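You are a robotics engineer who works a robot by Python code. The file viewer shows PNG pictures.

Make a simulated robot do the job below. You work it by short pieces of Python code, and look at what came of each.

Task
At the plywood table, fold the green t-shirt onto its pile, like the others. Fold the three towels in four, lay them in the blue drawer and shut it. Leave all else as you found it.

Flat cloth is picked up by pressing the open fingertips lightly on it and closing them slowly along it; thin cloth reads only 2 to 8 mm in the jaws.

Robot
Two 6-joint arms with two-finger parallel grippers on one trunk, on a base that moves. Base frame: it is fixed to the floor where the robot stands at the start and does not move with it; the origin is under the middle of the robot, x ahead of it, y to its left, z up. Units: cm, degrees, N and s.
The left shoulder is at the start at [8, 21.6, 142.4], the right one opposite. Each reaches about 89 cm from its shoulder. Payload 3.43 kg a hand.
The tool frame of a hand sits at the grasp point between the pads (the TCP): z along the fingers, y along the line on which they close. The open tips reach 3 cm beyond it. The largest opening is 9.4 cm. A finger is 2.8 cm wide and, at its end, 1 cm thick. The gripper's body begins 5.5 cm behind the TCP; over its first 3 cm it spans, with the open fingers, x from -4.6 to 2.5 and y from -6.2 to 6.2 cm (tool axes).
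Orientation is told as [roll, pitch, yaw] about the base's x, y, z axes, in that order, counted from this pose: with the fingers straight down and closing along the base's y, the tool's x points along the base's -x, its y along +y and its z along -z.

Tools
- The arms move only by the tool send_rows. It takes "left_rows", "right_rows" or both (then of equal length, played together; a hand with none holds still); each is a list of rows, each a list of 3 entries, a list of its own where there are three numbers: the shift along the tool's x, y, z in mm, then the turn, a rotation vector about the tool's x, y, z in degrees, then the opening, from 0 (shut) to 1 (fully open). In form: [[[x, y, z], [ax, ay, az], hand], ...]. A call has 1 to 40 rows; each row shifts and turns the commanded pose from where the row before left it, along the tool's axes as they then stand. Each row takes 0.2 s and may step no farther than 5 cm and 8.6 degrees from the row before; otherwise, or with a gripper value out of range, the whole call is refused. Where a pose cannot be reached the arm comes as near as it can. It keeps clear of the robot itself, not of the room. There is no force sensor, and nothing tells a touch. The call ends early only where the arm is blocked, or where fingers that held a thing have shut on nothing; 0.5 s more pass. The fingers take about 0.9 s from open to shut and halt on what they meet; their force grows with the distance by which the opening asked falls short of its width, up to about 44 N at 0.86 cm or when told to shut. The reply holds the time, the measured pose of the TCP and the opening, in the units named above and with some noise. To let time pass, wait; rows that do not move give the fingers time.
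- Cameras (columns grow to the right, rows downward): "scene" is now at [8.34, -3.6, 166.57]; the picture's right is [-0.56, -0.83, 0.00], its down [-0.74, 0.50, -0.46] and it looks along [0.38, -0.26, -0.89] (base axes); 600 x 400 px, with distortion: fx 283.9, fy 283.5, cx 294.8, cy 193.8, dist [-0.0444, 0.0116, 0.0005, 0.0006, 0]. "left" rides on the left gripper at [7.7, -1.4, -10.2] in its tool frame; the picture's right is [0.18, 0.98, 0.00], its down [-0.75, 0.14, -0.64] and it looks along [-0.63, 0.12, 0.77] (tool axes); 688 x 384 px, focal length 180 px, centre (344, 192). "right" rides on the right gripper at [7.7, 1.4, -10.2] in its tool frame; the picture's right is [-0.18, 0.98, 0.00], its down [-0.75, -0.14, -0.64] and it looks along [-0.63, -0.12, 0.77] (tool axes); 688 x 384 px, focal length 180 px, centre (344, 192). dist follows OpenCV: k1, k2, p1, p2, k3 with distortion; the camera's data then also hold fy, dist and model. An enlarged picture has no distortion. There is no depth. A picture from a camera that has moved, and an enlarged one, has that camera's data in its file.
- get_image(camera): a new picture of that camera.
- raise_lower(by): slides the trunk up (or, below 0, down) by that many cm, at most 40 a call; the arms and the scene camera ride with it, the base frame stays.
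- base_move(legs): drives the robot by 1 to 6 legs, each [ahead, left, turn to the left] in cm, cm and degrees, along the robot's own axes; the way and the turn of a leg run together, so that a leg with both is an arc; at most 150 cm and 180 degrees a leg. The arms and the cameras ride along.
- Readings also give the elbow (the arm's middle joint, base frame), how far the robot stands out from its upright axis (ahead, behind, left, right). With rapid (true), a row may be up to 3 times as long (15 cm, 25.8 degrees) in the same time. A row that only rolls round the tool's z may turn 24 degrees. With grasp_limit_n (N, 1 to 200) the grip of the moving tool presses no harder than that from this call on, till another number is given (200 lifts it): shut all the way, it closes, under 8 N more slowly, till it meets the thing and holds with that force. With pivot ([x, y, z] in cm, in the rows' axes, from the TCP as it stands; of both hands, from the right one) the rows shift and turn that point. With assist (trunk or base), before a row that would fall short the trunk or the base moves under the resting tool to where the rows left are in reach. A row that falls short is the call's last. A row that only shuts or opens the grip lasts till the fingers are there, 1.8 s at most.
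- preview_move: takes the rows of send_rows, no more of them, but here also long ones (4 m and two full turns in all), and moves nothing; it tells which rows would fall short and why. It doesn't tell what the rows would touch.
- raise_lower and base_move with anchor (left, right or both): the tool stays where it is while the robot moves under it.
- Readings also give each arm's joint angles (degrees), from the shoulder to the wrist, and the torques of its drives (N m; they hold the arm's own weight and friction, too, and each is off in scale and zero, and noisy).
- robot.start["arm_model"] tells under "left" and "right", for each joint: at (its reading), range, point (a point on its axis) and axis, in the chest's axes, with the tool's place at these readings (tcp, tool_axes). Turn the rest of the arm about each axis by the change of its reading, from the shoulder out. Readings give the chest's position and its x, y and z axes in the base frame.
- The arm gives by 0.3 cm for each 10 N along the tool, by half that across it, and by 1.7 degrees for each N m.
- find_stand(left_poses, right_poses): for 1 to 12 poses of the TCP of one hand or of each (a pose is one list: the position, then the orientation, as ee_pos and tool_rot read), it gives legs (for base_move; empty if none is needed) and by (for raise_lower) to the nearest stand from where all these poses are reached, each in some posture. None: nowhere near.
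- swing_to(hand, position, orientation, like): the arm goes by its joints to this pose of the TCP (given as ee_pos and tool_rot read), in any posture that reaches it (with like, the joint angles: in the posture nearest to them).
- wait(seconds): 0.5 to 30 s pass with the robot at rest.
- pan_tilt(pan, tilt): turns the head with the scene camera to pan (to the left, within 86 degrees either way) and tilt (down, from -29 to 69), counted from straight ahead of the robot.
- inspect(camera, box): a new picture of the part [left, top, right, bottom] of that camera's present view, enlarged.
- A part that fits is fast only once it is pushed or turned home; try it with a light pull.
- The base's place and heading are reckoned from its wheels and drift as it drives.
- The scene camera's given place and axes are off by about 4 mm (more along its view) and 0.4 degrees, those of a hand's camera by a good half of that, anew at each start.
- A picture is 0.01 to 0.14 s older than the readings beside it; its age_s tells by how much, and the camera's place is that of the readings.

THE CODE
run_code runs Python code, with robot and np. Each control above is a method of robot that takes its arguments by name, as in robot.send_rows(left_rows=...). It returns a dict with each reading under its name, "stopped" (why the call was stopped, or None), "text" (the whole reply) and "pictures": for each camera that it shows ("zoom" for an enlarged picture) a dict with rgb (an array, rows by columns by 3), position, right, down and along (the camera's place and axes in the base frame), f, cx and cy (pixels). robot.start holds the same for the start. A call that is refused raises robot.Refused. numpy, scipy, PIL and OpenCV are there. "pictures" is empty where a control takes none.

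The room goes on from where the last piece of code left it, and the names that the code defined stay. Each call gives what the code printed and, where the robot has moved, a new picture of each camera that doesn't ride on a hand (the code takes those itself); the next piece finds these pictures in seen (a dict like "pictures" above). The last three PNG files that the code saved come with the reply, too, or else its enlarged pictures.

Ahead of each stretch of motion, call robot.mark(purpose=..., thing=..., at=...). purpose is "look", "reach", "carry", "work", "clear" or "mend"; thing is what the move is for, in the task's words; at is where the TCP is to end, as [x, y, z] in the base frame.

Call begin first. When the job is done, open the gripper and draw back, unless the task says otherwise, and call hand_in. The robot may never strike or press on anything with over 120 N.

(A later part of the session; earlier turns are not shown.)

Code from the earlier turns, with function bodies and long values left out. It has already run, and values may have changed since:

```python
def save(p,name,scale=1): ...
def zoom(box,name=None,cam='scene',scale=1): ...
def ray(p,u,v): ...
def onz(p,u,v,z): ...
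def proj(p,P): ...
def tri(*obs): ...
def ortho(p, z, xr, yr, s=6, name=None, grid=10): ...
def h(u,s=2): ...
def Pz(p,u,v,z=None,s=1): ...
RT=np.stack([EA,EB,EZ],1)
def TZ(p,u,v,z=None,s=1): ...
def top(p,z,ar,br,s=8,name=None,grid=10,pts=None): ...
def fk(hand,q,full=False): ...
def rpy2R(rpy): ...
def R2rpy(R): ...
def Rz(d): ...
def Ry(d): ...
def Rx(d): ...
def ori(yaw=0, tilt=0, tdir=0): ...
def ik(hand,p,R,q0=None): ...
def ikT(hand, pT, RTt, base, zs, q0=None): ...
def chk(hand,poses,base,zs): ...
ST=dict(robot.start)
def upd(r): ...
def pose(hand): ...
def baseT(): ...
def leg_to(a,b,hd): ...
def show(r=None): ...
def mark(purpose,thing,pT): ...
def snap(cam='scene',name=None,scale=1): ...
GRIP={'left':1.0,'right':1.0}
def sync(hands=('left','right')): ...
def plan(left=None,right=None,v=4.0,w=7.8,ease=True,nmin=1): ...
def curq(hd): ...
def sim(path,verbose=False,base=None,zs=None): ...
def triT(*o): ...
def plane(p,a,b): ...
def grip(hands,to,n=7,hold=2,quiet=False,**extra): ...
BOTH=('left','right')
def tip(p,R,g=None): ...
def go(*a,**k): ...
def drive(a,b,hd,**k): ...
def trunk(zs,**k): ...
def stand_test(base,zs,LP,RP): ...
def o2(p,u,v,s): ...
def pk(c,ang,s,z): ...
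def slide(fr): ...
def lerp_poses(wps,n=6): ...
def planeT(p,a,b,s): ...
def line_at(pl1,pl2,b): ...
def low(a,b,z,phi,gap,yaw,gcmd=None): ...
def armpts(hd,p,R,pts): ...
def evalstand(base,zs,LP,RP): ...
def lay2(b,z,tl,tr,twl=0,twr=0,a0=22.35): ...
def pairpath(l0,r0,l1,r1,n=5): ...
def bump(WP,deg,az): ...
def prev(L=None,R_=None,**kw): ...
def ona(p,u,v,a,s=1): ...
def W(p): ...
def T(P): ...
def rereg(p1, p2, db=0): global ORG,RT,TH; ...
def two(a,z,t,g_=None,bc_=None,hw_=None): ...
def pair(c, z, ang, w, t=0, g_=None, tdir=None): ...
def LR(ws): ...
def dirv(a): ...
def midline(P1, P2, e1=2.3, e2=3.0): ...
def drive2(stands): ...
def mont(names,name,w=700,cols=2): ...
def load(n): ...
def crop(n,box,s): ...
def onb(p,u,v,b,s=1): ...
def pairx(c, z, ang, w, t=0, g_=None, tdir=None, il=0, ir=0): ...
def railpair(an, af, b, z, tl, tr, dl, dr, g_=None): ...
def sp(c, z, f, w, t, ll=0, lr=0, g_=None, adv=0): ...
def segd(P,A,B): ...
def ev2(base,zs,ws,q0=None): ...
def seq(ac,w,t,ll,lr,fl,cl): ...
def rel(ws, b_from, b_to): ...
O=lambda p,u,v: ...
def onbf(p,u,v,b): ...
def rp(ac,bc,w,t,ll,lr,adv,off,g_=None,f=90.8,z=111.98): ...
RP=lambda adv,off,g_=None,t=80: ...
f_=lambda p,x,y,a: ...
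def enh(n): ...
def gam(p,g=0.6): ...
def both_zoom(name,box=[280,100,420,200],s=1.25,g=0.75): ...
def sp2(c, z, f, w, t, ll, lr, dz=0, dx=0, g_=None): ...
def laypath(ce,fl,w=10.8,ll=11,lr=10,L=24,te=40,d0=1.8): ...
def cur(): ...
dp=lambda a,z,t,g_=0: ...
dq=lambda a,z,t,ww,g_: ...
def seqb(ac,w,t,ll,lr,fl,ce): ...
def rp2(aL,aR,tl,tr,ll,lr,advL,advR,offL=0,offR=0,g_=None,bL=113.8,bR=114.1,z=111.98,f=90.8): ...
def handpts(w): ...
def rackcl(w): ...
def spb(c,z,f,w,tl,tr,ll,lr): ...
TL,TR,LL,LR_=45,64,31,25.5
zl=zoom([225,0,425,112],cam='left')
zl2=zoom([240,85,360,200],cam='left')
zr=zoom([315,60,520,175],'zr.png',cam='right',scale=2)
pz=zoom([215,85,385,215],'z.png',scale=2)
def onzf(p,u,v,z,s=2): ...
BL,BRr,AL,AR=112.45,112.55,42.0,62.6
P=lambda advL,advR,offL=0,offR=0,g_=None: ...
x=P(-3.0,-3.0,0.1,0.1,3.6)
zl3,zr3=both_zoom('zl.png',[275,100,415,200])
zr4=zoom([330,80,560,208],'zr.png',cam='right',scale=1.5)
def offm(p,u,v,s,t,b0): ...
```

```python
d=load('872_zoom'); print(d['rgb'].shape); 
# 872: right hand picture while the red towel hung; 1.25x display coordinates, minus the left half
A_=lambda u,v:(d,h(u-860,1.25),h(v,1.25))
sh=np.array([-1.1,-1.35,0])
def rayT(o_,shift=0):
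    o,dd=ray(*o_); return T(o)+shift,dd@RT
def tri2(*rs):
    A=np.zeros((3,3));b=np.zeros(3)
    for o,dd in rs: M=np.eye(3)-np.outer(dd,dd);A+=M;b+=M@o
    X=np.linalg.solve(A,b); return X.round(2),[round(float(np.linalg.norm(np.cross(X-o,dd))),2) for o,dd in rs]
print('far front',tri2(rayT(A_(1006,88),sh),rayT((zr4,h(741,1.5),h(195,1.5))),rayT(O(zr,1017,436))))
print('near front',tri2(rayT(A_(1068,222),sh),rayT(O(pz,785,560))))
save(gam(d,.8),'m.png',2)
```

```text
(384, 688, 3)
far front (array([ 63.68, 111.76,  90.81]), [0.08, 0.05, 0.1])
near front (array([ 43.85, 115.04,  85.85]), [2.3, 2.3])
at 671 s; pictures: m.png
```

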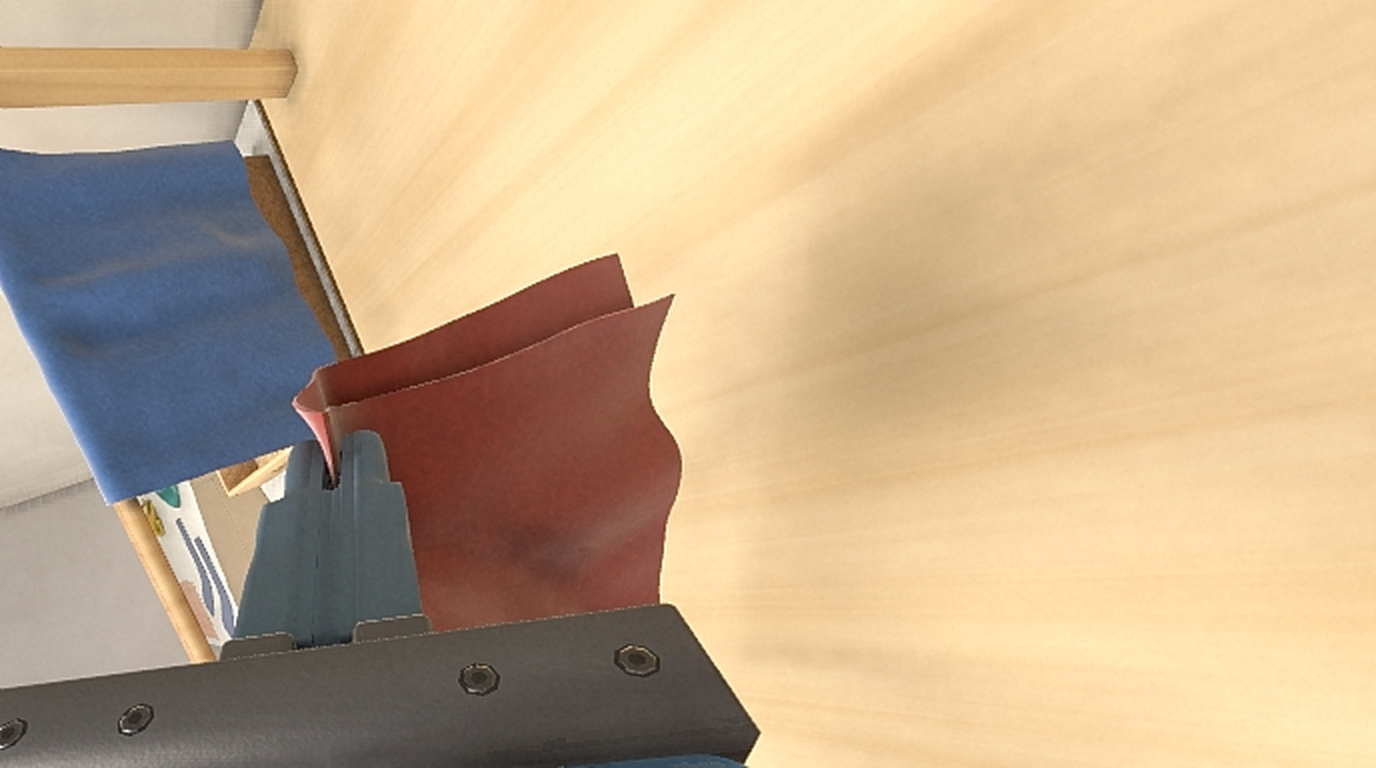

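```python
ws=[P(-0.5,-0.5,0.1,0.1,3.4),P(2.2,1.9,0.15,0.15,3.4),P(3.1,2.6,0.35,0.35,3.4)]
print(rackcl(ws[-1][0]),rackcl(ws[-1][1]))
go(*LR(ws),v=[1.2,1.0,0.6]); tq0={hd:np.array(ST[hd+'_joint torques']) for hd in BOTH}
mark('work','blue towel',(40.5,112,112.5))
go(*LR([P(3.1,2.6,0.78,0.78)]),v=0.3)
print({hd:(np.array(ST[hd+'_joint torques'])-tq0[hd]).round(2) for hd in BOTH})
zl3,zr3=both_zoom('zl.png',[275,100,415,200]);
pzA=zoom([300,100,380,190]); zrA=zoom([330,80,560,208],cam='right'); save(np.hstack([gam(pzA,.7)[:384],gam(zrA,.7)]),'z.png',1.3)
```

```text
2.584688265495113 3.177702262055732
left at [ 40.48 113.12 111.87] off [0.03 0.06 0.02] rot off 0.4 gap 3.5 tq [1.04, 23.98, 0.67, 6.85, -0.66, 0.66, 0.11]
right at [ 61.32 112.69 112.29] off [ 0.01  0.09 -0.05] rot off 0.3 gap 3.45 tq [-0.15, 25.79, 0.25, 10.79, 0.43, 1.22, -0.03]
left at [ 40.55 113.22 111.93] off [ 0.1  -0.15 -0.23] rot off 0.5 gap 3.52 tq [2.91, 26.39, 0.62, 7.68, -1.29, 1.02, 0.07]
right at [ 61.39 112.74 112.44] off [ 0.08 -0.05 -0.29] rot off 0.3 gap 3.5 tq [-0.62, 29.14, 0.22, 13.36, 0.73, 1.92, -0.04]
{'left': array([ 1.87,  2.41, -0.05,  0.83, -0.63,  0.36, -0.04]), 'right': array([-0.47,  3.35, -0.03,  2.57,  0.3 ,  0.7 , -0.01])}
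at 675 s; pictures: scene, zl.png, z.png
```

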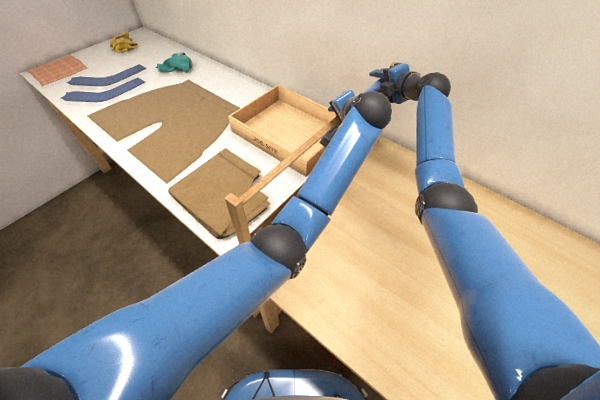

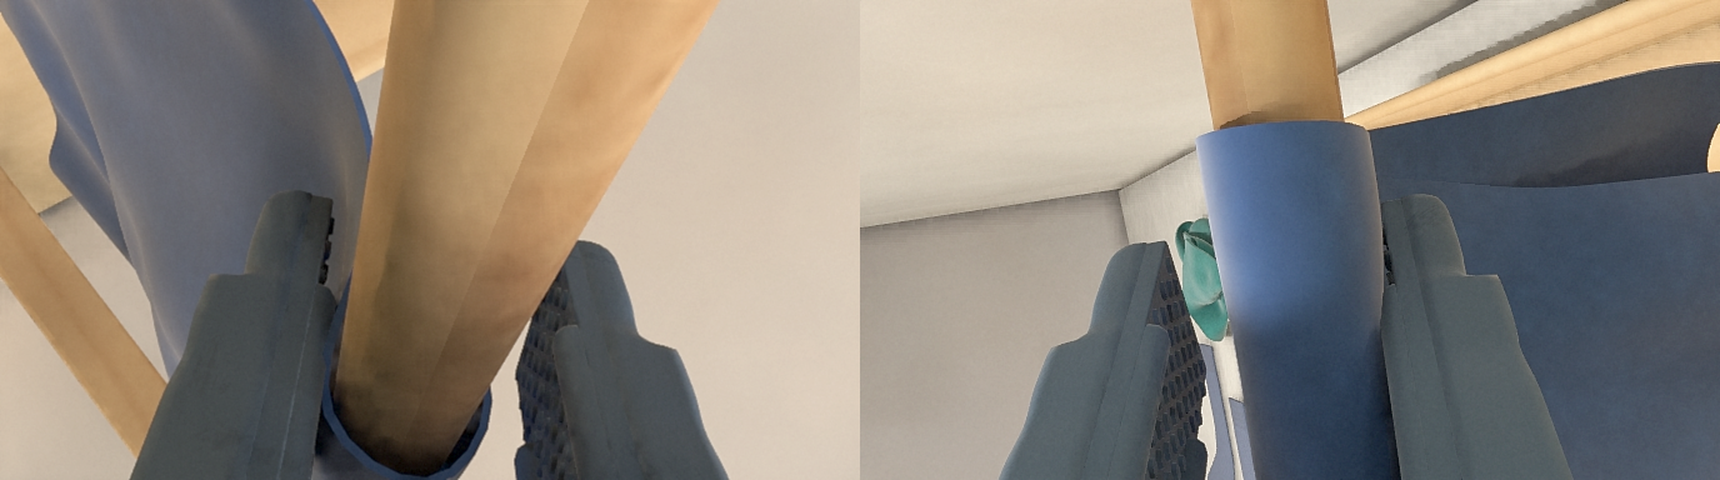

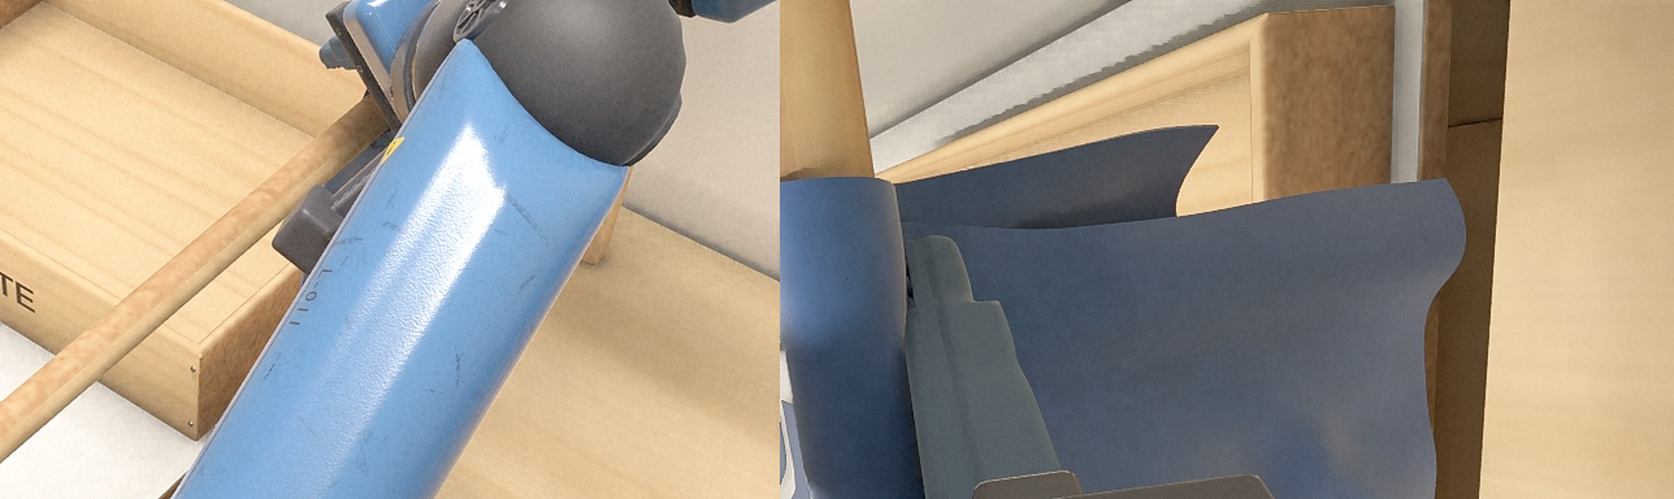

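```python
go(*LR([P(1.7,1.8,0.74,0.74)]),v=0.3)
print({hd:(np.array(ST[hd+'_joint torques'])-tq0[hd]).round(2) for hd in BOTH})
zl3,zr3=both_zoom('zl.png',[275,100,415,200]);
zrB=zoom([330,80,560,208],cam='right'); zlB=zoom([200,0,430,128],cam='left'); save(np.vstack([np.hstack([gam(zrA,.7),gam(zrB,.7)]),np.hstack([gam(zlB,.7),gam(snap('left'),.8)])]),'z.png',1.25)
```

```text
left at [ 40.59 112.32 112.87] off [ 0.14 -0.03 -0.25] rot off 0.2 gap 3.55 tq [2.86, 27.59, 0.59, 8.38, -1.56, 1.02, 0.06]
right at [ 61.48 112.11 112.78] off [ 0.17  0.06 -0.26] rot off 0.3 gap 3.5 tq [-0.61, 29.95, 0.21, 14.38, 0.99, 2.1, 0.06]
{'left': array([ 1.82,  3.61, -0.08,  1.53, -0.9 ,  0.36, -0.05]), 'right': array([-0.46,  4.16, -0.04,  3.59,  0.56,  0.88,  0.09])}
at 678 s; pictures: scene, zl.png, z.png
```

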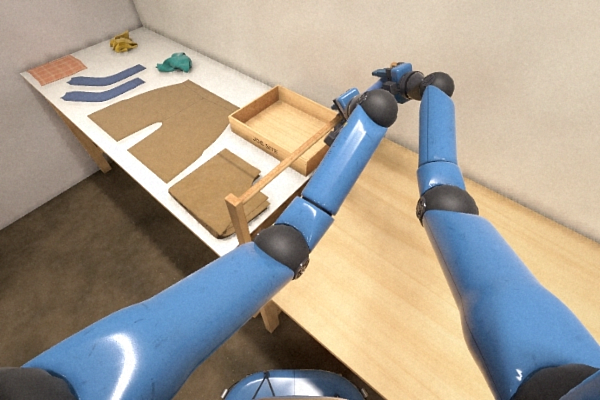

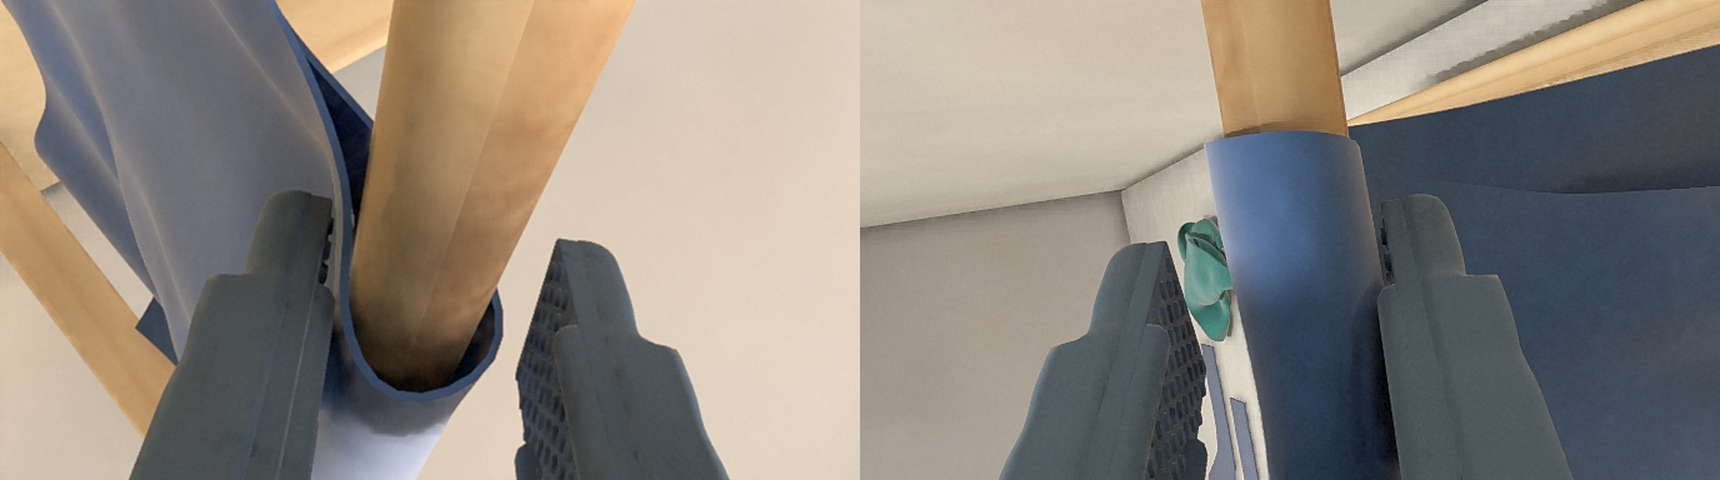

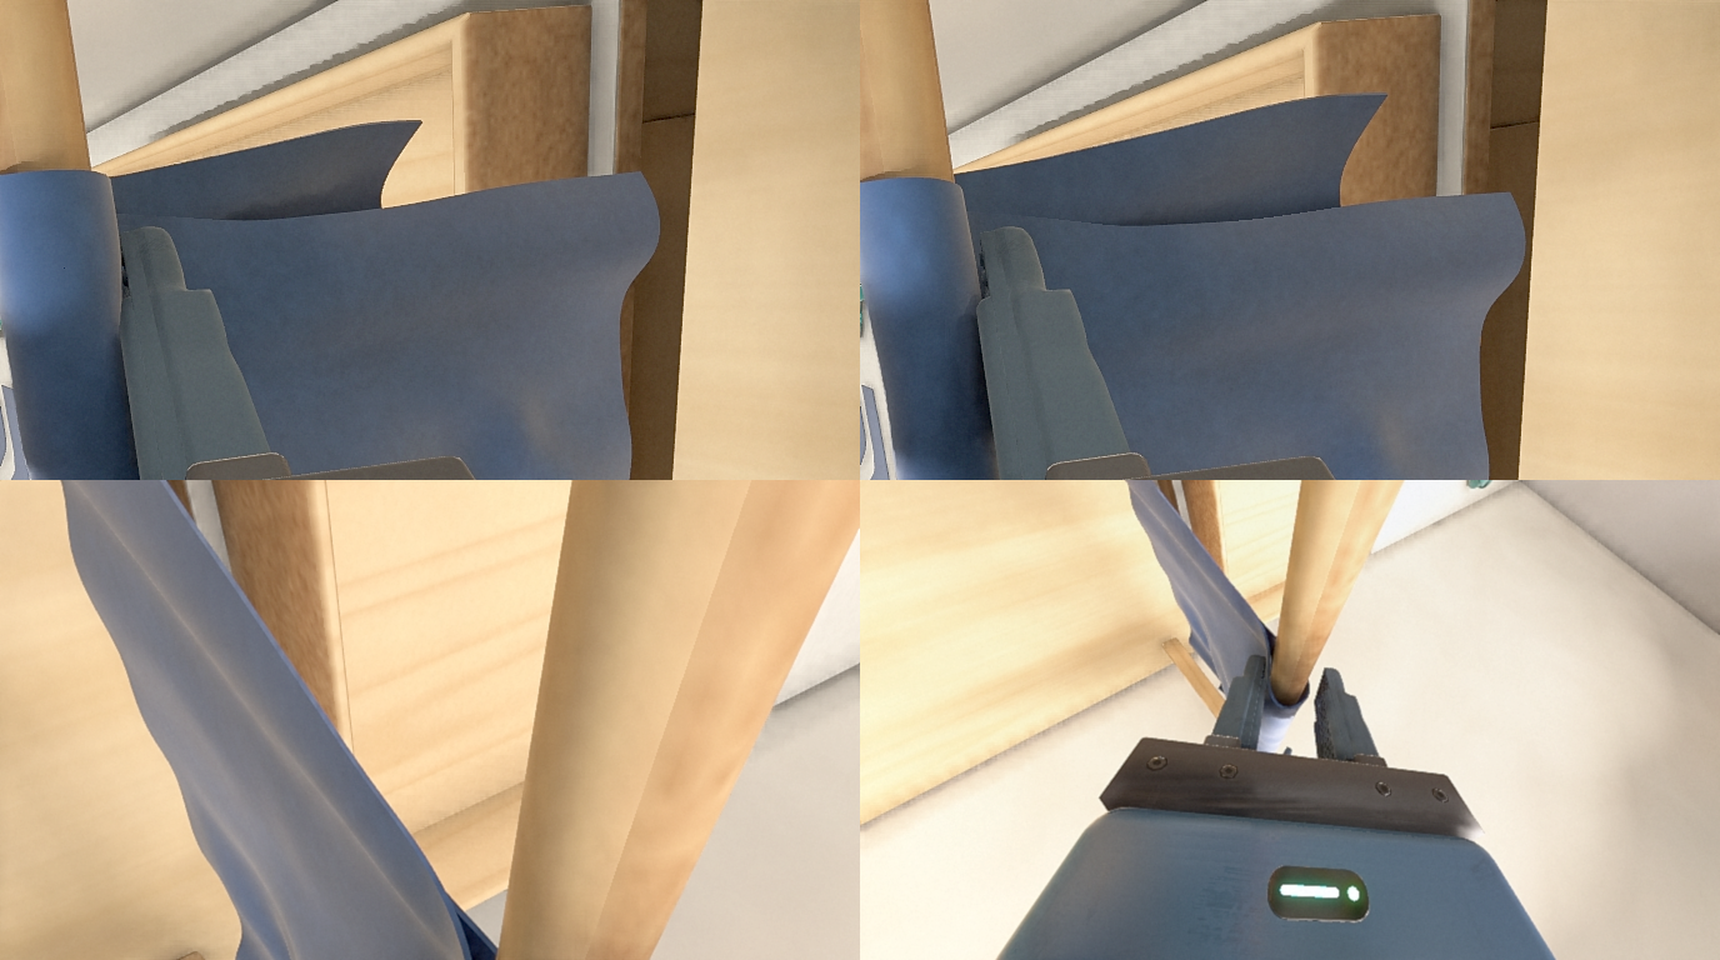

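```python
o125=lambda p,u,v:(p,h(u,1.25),h(v,1.25))
Bk=triT(o125(zl3,137,328),o125(zrB,1387-860,95)); Fr=triT(o125(zl3,37,150),o125(zrB,1510-860,192)); print(Bk,Fr)
t=np.radians(TR); r_=1.15
print('back len',r_*(t+np.pi/2)+111.98-Bk[0][2],'front len',r_*np.pi/2+1.8+(111.98-r_*np.sin(t)-1.8*np.cos(t))-Fr[0][2])
```

```text
(array([ 65.93, 113.48,  97.25]), [0.3, 0.3]) (array([ 62.56, 114.47,  89.52]), [0.5, 0.5])
back len 17.820978105281966 front len 24.243734558349743
at 678 s; pictures: none, as the robot has not moved
```

```python
zl7=zoom([225,85,325,185],cam='left'); save(gam(zl7,.6),'zl.png',2)
for b in (113,114,115,116,117): print(b,'back B',onb(zrB,527,95,b,1.25),'back A',onb(zrA,421,121,b,1.25),'front B',onb(zrB,650,192,b,1.25),'front A',onb(zrA,640,172,b,1.25))
for nm,uv in (('back',(527,95)),('front',(650,192))):
    print(nm,[(b,(proj(zl7,W(onb(zrB,*uv,b,1.25)[None]))[0]*2).round(0).tolist()) for b in (112,113,114,115,116)])
```

```text
113 back B [ 65.9 113.   98.5] back A [ 65.4 113.  102.6] front B [ 62.8 113.   93.3] front A [ 63.4 113.   94.7]
114 back B [ 66. 114.  97.] back A [ 65.5 114.  101.4] front B [ 62.7 114.   91.4] front A [ 63.3 114.   92.9]
115 back B [ 66.2 115.   95.6] back A [ 65.6 115.  100.2] front B [ 62.6 115.   89.6] front A [ 63.3 115.   91. ]
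116 back B [ 66.3 116.   94.1] back A [ 65.7 116.   99.1] front B [ 62.6 116.   87.7] front A [ 63.2 116.   89.2]
117 back B [ 66.4 117.   92.7] back A [ 65.9 117.   97.9] front B [ 62.5 117.   85.8] front A [ 63.1 117.   87.4]
back [(112, [776.0, 735.0]), (113, [779.0, 681.0]), (114, [779.0, 625.0]), (115, [782.0, 574.0]), (116, [782.0, 521.0])]
front [(112, [657.0, 560.0]), (113, [649.0, 487.0]), (114, [642.0, 415.0]), (115, [637.0, 349.0]), (116, [630.0, 284.0])]
at 679 s; pictures: zl.png
```

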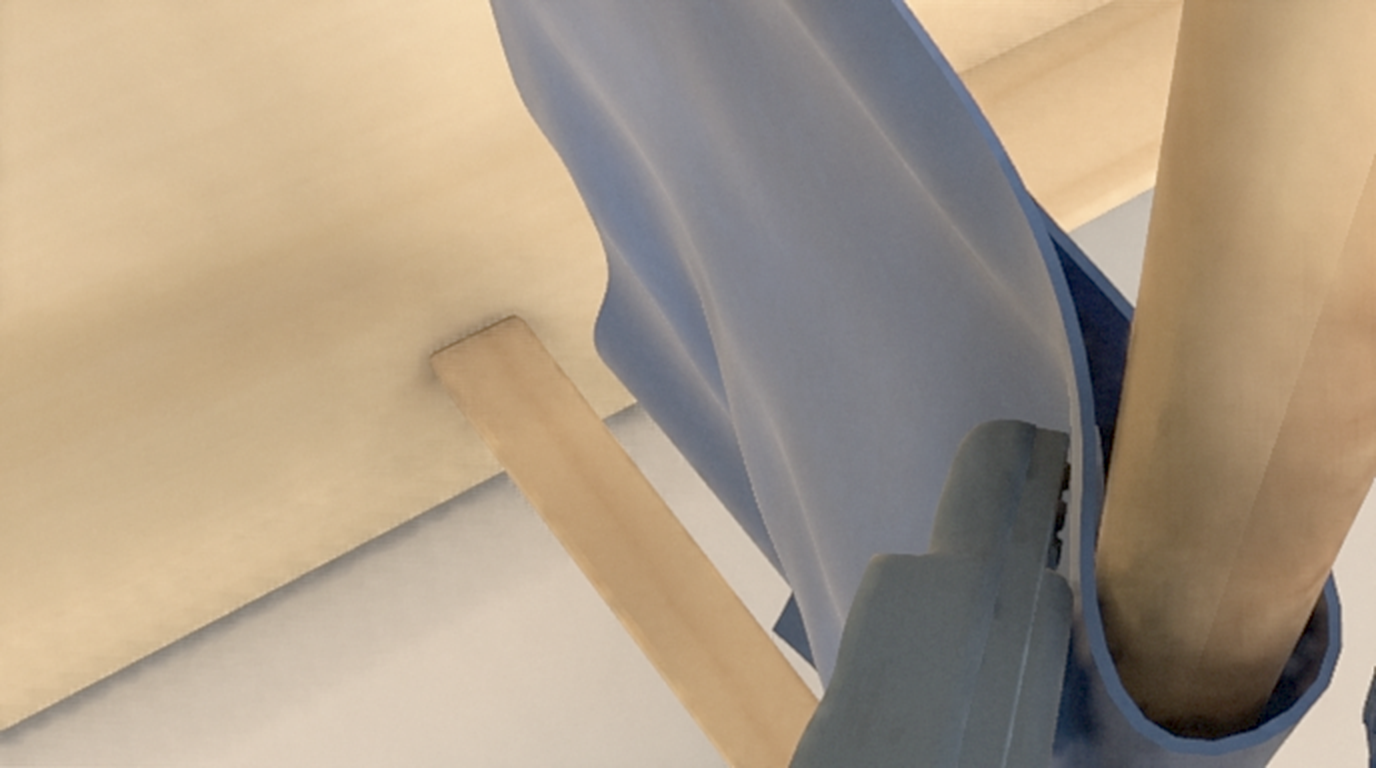

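```python
def PG(advL,advR,offL,offR,gL,gR):
    l,r=P(advL,advR,offL,offR); return (l[0],l[1],gL),(r[0],r[1],gR)
def farcheck(name='z.png'):
    zr_=zoom([330,60,600,211],cam='right'); zl_=zoom([225,60,345,200],cam='left'); save(np.hstack([gam(zl_,.65),gam(zr_,.7)]),name,1.25); return zl_,zr_
mark('mend','blue towel',(40.5,111,114))
go(*LR([P(0.3,0.3,0.74,0.74)]),v=0.35)
go(*LR([PG(0.0,-0.6,0,0,7.6,8.1)]),nmin=7)
zl8,zr8=farcheck()
pzA=zoom([300,100,380,190],'zl.png',scale=1.5)
```

```text
left at [ 40.47 111.42 114.02] off [ 0.02  0.06 -0.09] rot off 0.2 gap 3.5 tq [1.33, 24.28, 0.59, 6.88, -0.83, 0.74, 0.09]
right at [ 61.36 110.85 113.58] off [ 0.05  0.14 -0.12] rot off 0.3 gap 3.48 tq [-0.15, 27.31, 0.24, 11.78, 0.67, 1.79, -0.11]
left at [ 40.4 110.7 113.8] off [-0.06  0.07  0.  ] rot off 0.1 gap 7.6 tq [0.41, 23.9, 0.64, 6.62, -0.77, 0.74, 0.16]
right at [ 61.33 109.64 113.34] off [ 0.01  0.07 -0.09] rot off 0.3 gap 8.05 tq [0.07, 25.17, 0.25, 10.28, 0.46, 1.23, -0.09]
at 683 s; pictures: scene, z.png, zl.png
```

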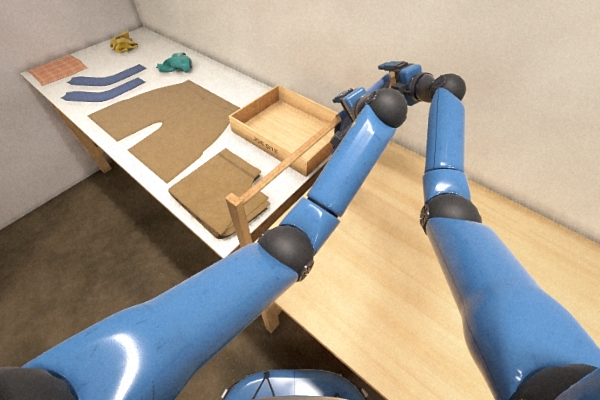

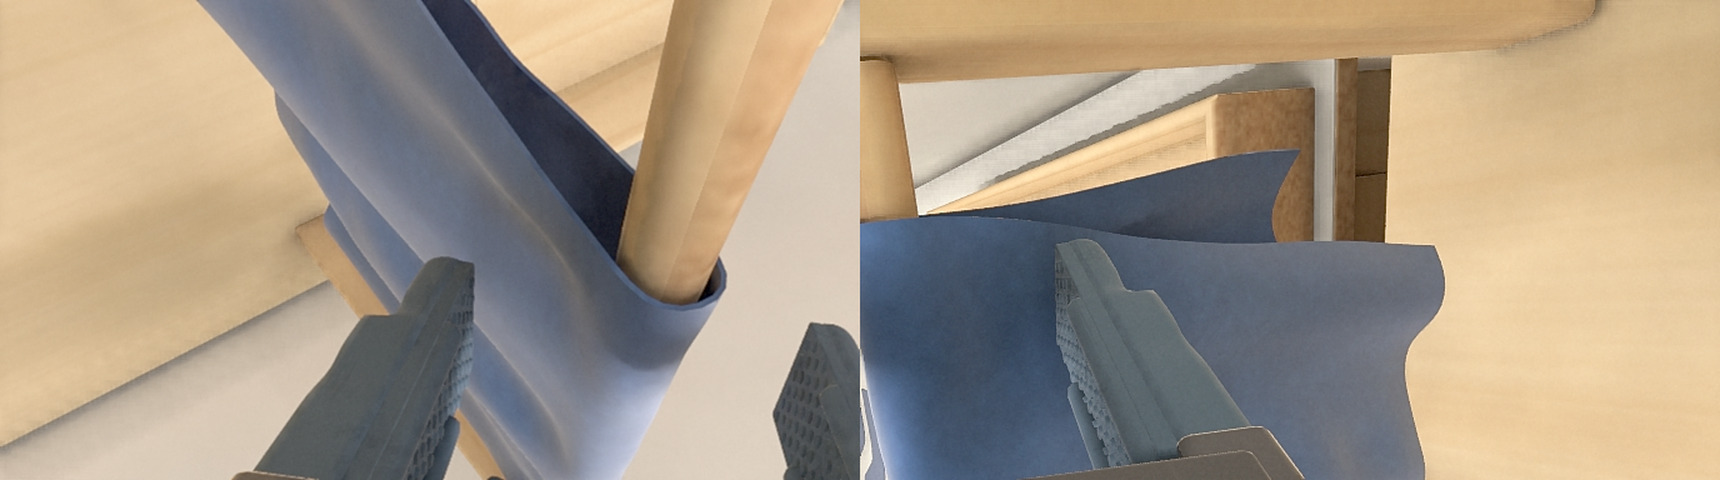

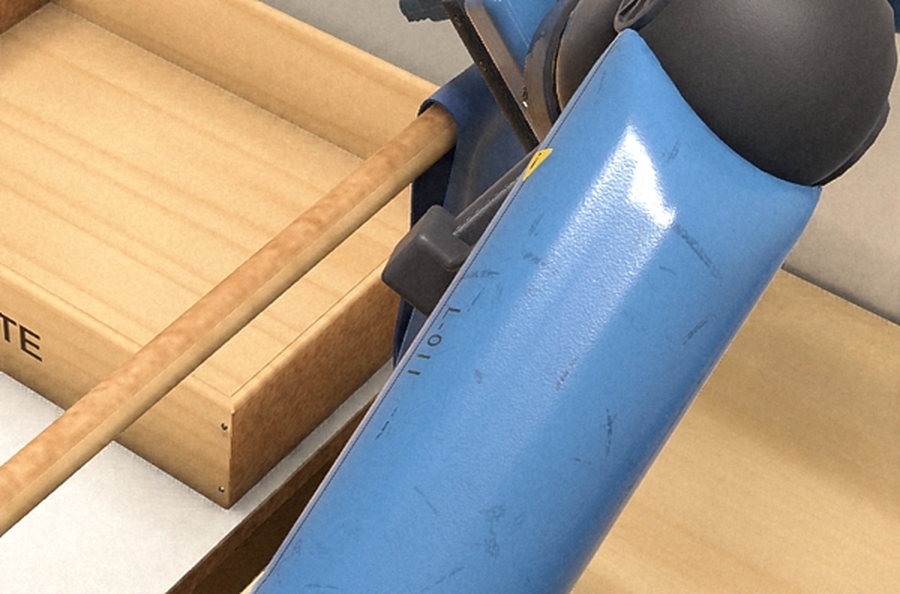

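```python
mark('look','blue towel',tuple(pose('left')[0]))
upd(robot.pan_tilt(pan=28,tilt=52)); 
p=snap('scene'); print(T(p['position']))
uv=proj(p,W(np.array([[38.7,112.4,113],[37,111.5,90]]))); print(uv)
x0,y0=uv.mean(0); pzB=zoom([int(x0-55),int(y0-45),int(x0+55),int(y0+45)],'z.png',scale=2)
```

```text
[-18.08906066  84.86635997 157.45      ]
[[478.53580504 151.21495726]
 [436.34087896 212.88880377]]
at 685 s; pictures: scene, z.png
```

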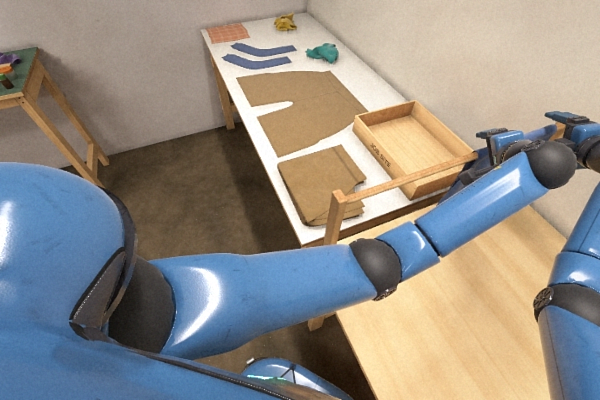

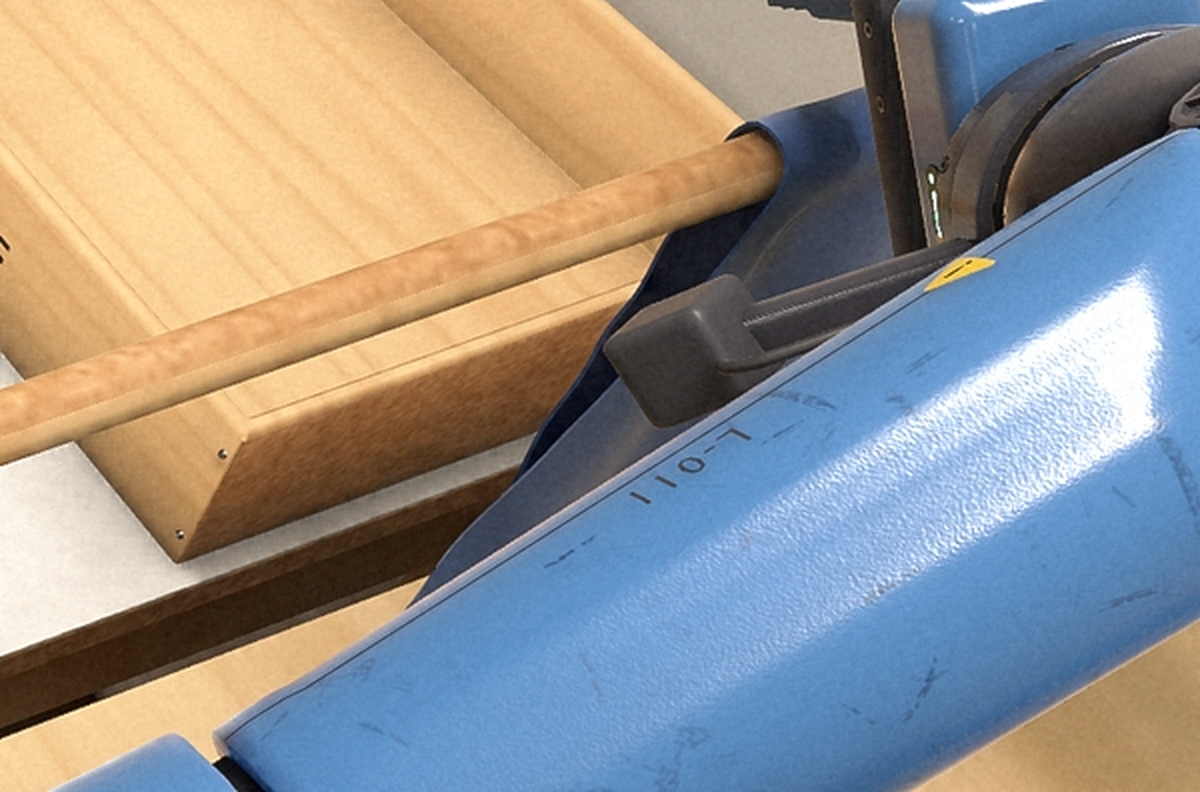

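```python
for b in (111,112,113,114): print(b,'far back',onb(zr8,439,150,b,1.25),'far front',onb(zr8,575,245,b,1.25),'near edge',onb(pzB,410,605,b,2),onb(pzB,525,472,b,2), 'L cam front edge',onb(zl8,420,0,b,1.25),onb(zl8,560,185,b,1.25),'back edge',onb(zl8,470,0,b,1.25))
print('top far',onzf(zr8,20,222,112.3,1.25),'top near',onzf(zl8,668,305,112.8,1.25))
pl=snap('left','l.png',2)
print('near edge tri',triT(o125(zl8,420,0),O(pzB,600,385)))
```

```text
111 far back [ 65.6 111.   98.8] far front [ 61.8 111.   91.7] near edge [ 33.6 111.   95.9] [ 34.8 111.  102. ] L cam front edge [ 36.4 111.  106.6] [ 36.9 111.  110.4] back edge [ 35.4 111.  108.2]
112 far back [ 65.7 112.   97.4] far front [ 61.6 112.   89.7] near edge [ 35.6 112.   93.6] [ 36.9 112.   99.9] L cam front edge [ 38.  112.  104.6] [ 38.6 112.  109.3] back edge [ 36.8 112.  106.5]
113 far back [ 65.9 113.   96. ] far front [ 61.4 113.   87.8] near edge [ 37.6 113.   91.2] [ 38.9 113.   97.7] L cam front edge [ 39.6 113.  102.6] [ 40.3 113.  108.1] back edge [ 38.2 113.  104.9]
114 far back [ 66.  114.   94.5] far front [ 61.3 114.   85.8] near edge [ 39.6 114.   88.9] [ 40.9 114.   95.6] L cam front edge [ 41.2 114.  100.7] [ 42.1 114.  106.9] back edge [ 39.6 114.  103.2]
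top far [ 65.35 112.35 112.3 ] top near [ 37.98 111.67 112.8 ]
near edge tri (array([ 42.71, 114.72,  98.71]), [0.24, 0.24])
at 685 s; pictures: l.png
```

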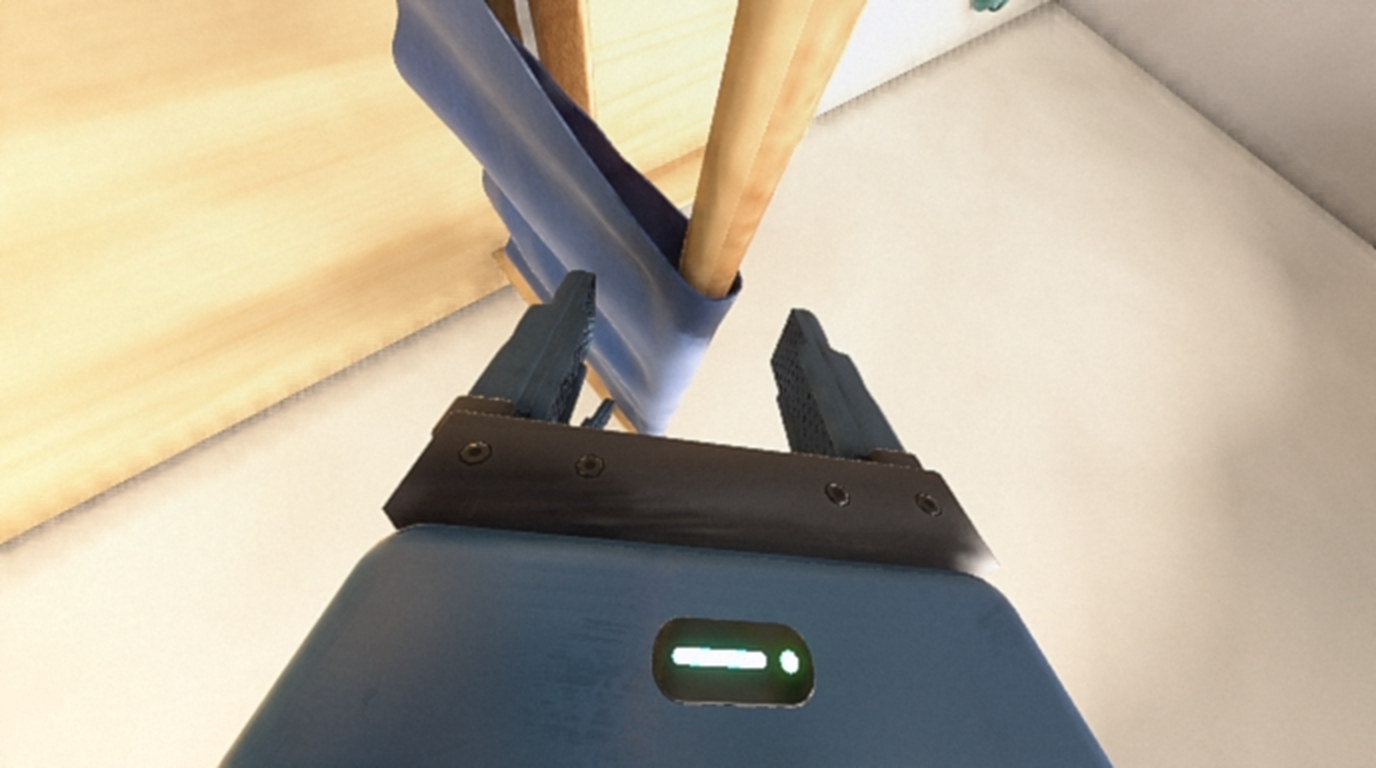

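```python
mark('work','blue towel',(61.3,112,112.6))
go(*LR([PG(0.0,0.85,0,-0.3,4.6,8.1)]),nmin=5)
go(*LR([PG(1.0,2.0,0,0.1,4.6,6.0),PG(1.7,3.0,0.1,0.55,3.4,3.4)]),nmin=10)
tq0={hd:np.array(ST[hd+'_joint torques']) for hd in BOTH}
zlA,zrA=farcheck('zl.png')
GRIP['left']=0.0
go([PG(1.7,0,-0.08,0,0,0)[0]],None,nmin=5,extra={'grasp_limit_n':8})
go(None,[PG(0,3.0,0,0.8,0,3.4)[1],PG(0,1.7,0,0.78,0,3.4)[1]],v=0.25)
print({hd:(np.array(ST[hd+'_joint torques'])-tq0[hd]).round(2) for hd in BOTH})
zlB,zrB=farcheck('z.png'); both_zoom('zr.png',[275,100,415,200]);
```

```text
left at [ 40.42 110.7  113.8 ] off [-0.04  0.07  0.  ] rot off 0.1 gap 4.6 tq [0.83, 23.93, 0.52, 6.83, -0.7, 0.65, 0.08]
right at [ 61.25 110.83 112.49] off [-0.07  0.08 -0.03] rot off 0.3 gap 8.05 tq [0.12, 24.89, 0.27, 10.79, 0.39, 1.18, -0.03]
left at [ 40.42 111.92 112.67] off [-0.04  0.02  0.  ] rot off 0.3 gap 3.5 tq [0.99, 24.04, 0.64, 7.16, -0.68, 0.65, 0.09]
right at [ 61.31 113.09 112.2 ] off [ 0.01  0.04 -0.15] rot off 0.2 gap 3.38 tq [-0.27, 26.26, 0.27, 11.6, 0.55, 1.36, -0.04]
left at [ 40.46 111.88 112.57] off [0.01 0.1  0.03] rot off 0.5 gap 2.42 tq [0.95, 23.27, 0.63, 6.22, -0.64, 0.26, 0.09]
right at [ 61.38 112.07 112.78] off [ 0.07  0.09 -0.34] rot off 0.2 gap 3.48 tq [-0.98, 34.34, 0.25, 16.7, 1.26, 2.98, 0.05]
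{'left': array([-0.63, -1.77, -0.04, -1.56,  0.51, -0.32,  0.07]), 'right': array([-0.71,  8.08, -0.02,  5.1 ,  0.71,  1.62,  0.09])}
at 693 s; pictures: scene, zl.png, z.png, zr.png
```

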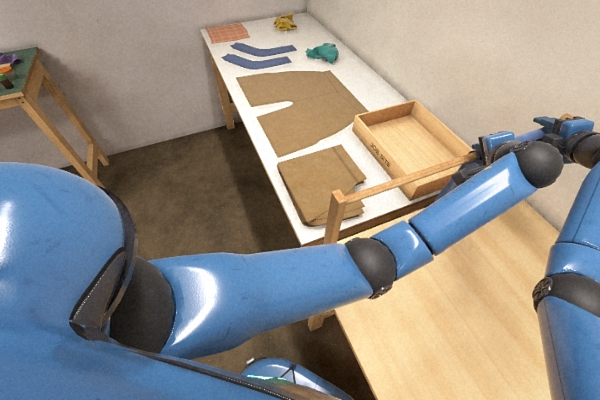

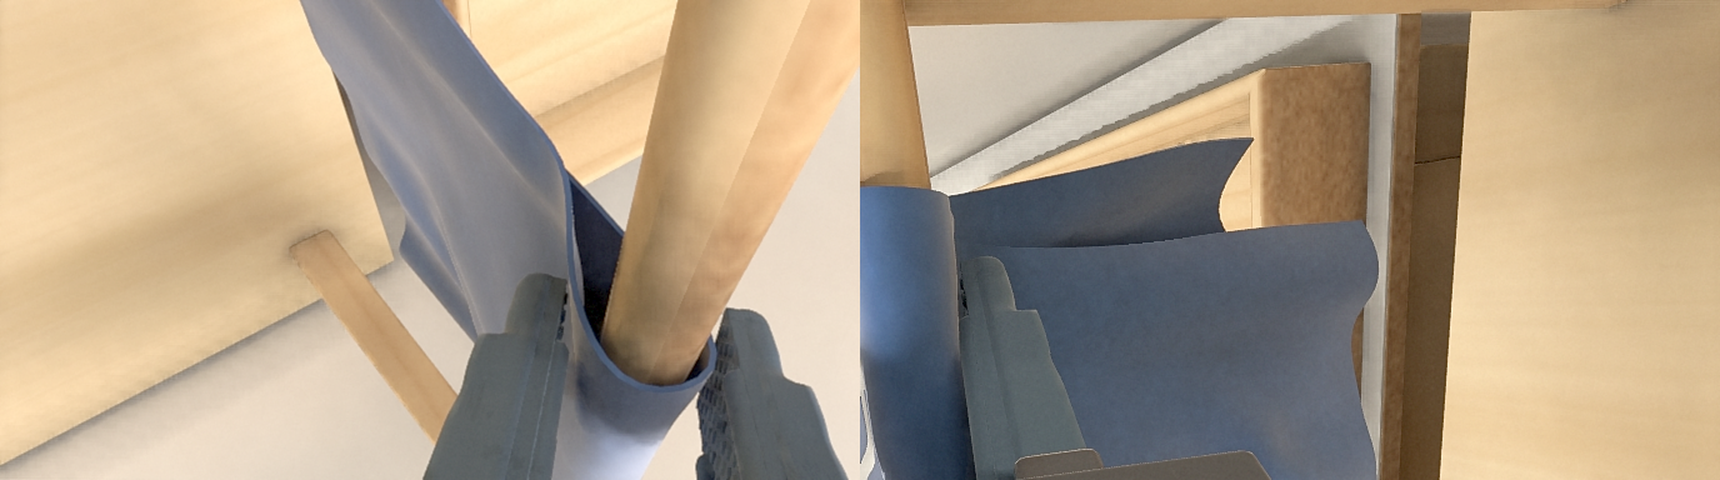

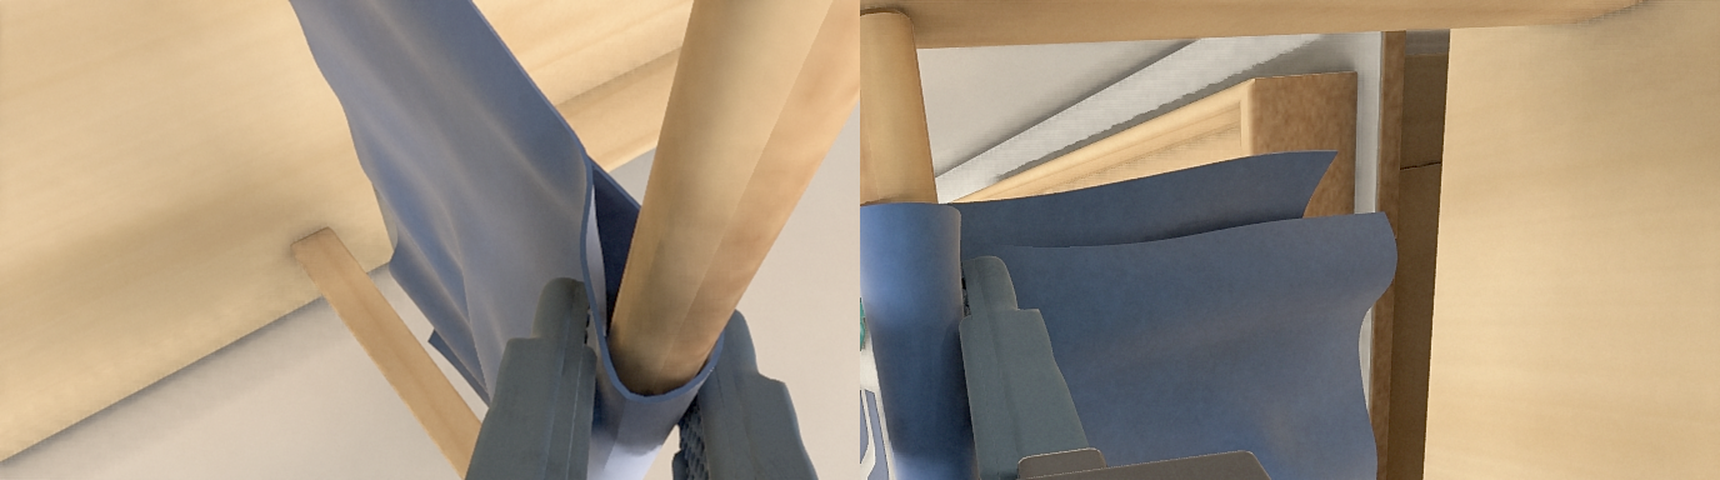

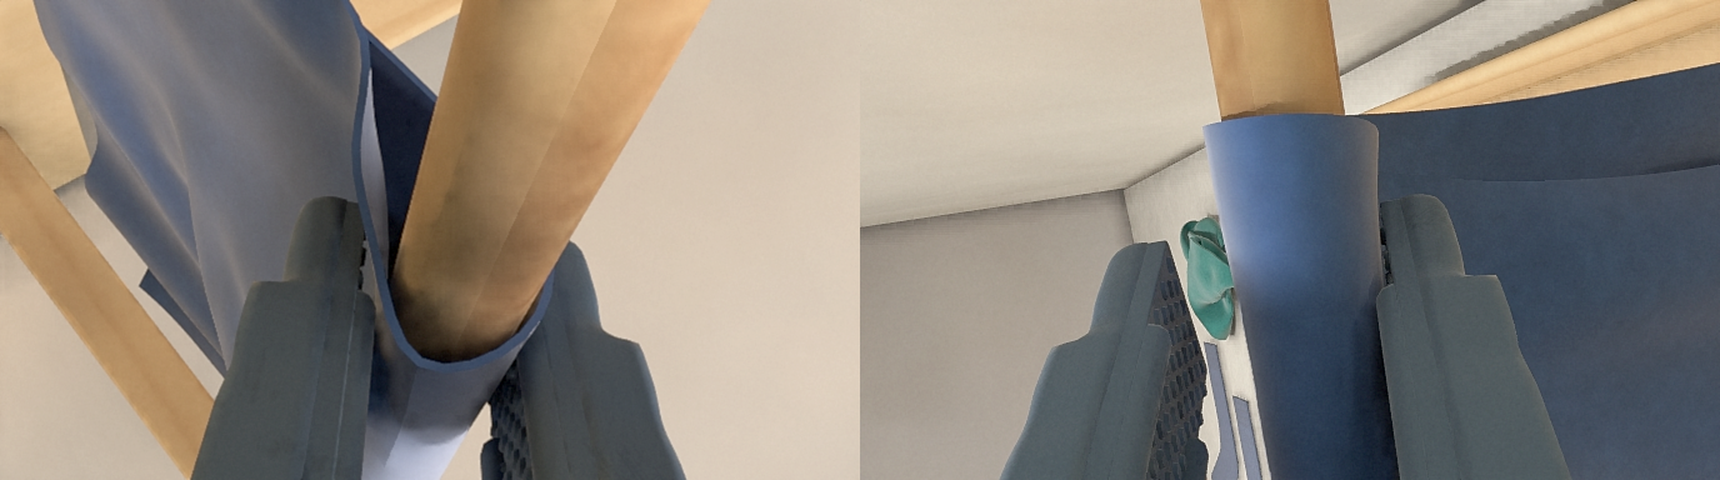

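```python
Bk=triT(o125(zlB,428,341),o125(zrB,1337-860,151)); print(Bk)
print('back len',r_*(t+np.pi/2)+111.98-Bk[0][2])
for b in (113,114,114.7,115.4): F_=onb(zrB,1382-860,212,b,1.25); print(b,F_,'front len',r_*np.pi/2+1.7+(111.98-r_*np.sin(t)-1.7*np.cos(t))-F_[2],(proj(zlB,W(F_[None]))[0]*1.25).round(0))
```

```text
(array([ 65.56, 114.13,  95.25]), [0.19, 0.19])
back len 19.820978105281966
113 [ 63.4 113.   95.1] front len 18.60757167302866 [408. 331.]
114 [ 63.3 114.   93.4] front len 20.307571673028647 [406. 302.]
114.7 [ 63.3 114.7  92.2] front len 21.50757167302865 [405. 282.]
115.4 [ 63.3 115.4  91. ] front len 22.707571673028653 [404. 263.]
at 693 s; pictures: none, as the robot has not moved
```

```python
GRIP['right']=0.0
go(None,[PG(0,1.5,0,-0.1,0,0)[1]],nmin=8,extra={'grasp_limit_n':8})
print({hd:(np.array(ST[hd+'_joint torques'])-tq0[hd]).round(2) for hd in BOTH})
mark('work','blue towel',(40.5,109.3,115.2))
go(*LR([PG(-0.4,-0.4,-0.05,-0.1,0,0)]),v=0.3)
both_zoom('zl.png',[275,100,415,200]);
```

```text
right at [ 61.34 111.57 112.4 ] off [ 0.03  0.16 -0.02] rot off 0.1 gap 2.33 tq [-0.17, 26.37, 0.24, 10.64, 0.59, 1.16, -0.01]
{'left': array([-0.19, -1.85,  0.01, -1.6 ,  0.3 , -0.58,  0.09]), 'right': array([ 0.1 ,  0.11, -0.03, -0.96,  0.04, -0.2 ,  0.03])}
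left at [ 40.48 110.62 113.84] off [ 0.02  0.32 -0.21] rot off 0.1 gap 2.05 tq [-1.81, 26.92, 0.57, 7.49, -0.53, 1.19, 0.2]
right at [ 61.22 110.11 113.11] off [-0.1   0.4  -0.14] rot off 0.1 gap 1.95 tq [4.18, 23.96, 0.27, 9.79, -0.1, 1.29, -0.2]
at 703 s; pictures: scene, zl.png
```

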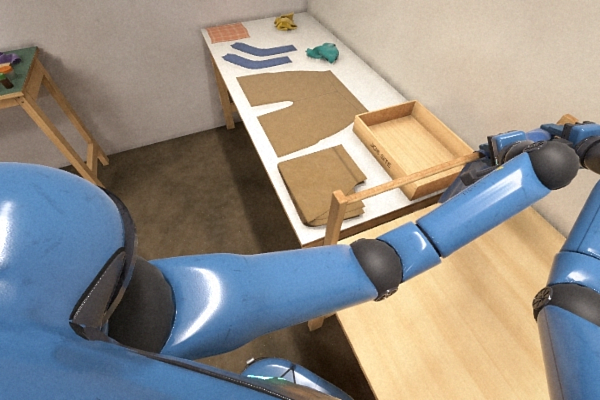

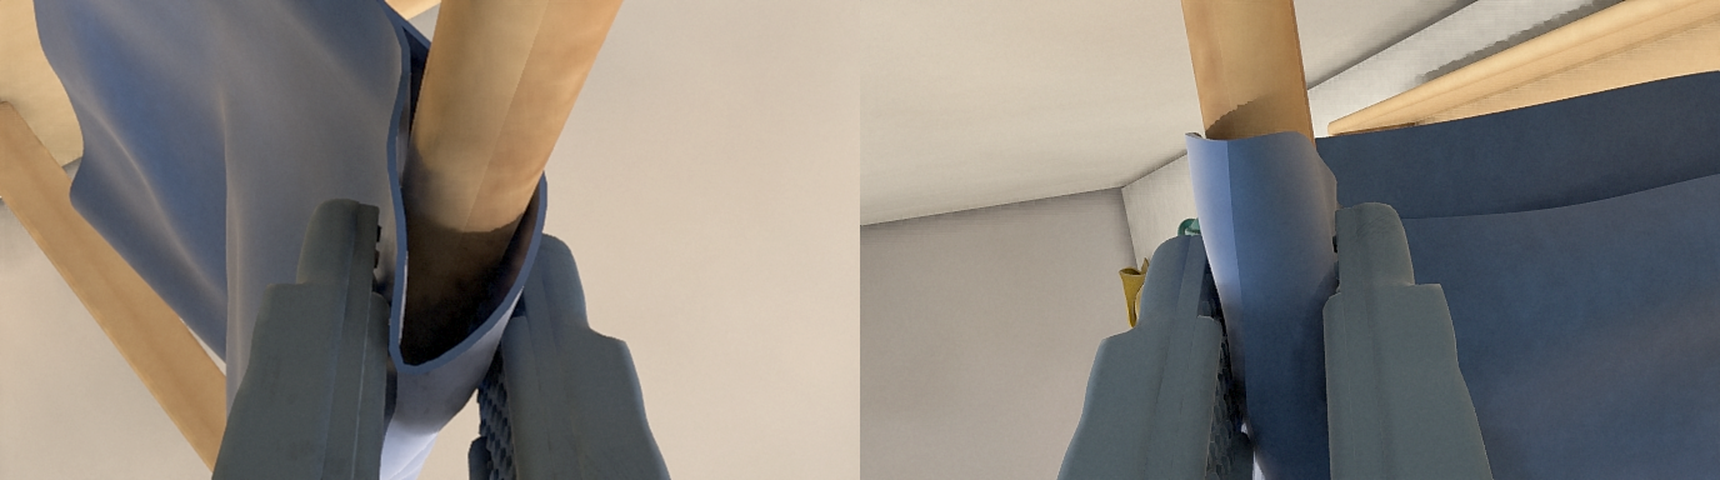

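```python
go(*LR([PG(-2.0,-1.95,-0.05,-0.1,0,0)]),v=0.2)
a1,a2=both_zoom('zr.png',[275,100,415,200]);
go(*LR([PG(-2.2,-2.15,-0.05,-0.1,0,0)]),nmin=5,extra={'grasp_limit_n':200})
both_zoom('zl.png',[275,100,415,200]);
```

```text
left at [ 40.48 109.21 115.05] off [ 0.02  0.03 -0.13] rot off 0.2 gap 0.65 tq [0.57, 24.9, 0.65, 6.44, -0.77, 0.75, 0.16]
right at [ 61.25 108.41 113.94] off [-0.08  0.09  0.01] rot off 0.4 gap 0.65 tq [-0.09, 22.19, 0.22, 8.64, 0.21, 0.62, -0.12]
left at [ 40.51 109.1  115.22] off [ 0.05  0.07 -0.1 ] rot off 0.2 gap 0.65 tq [0.96, 25.07, 0.64, 6.45, -0.69, 0.77, 0.16]
right at [ 61.22 108.31 113.93] off [-0.11  0.18 -0.09] rot off 0.3 gap 0.65 tq [0.02, 24.34, 0.26, 9.47, 0.35, 1.05, -0.09]
at 709 s; pictures: scene, zr.png, zl.png
```

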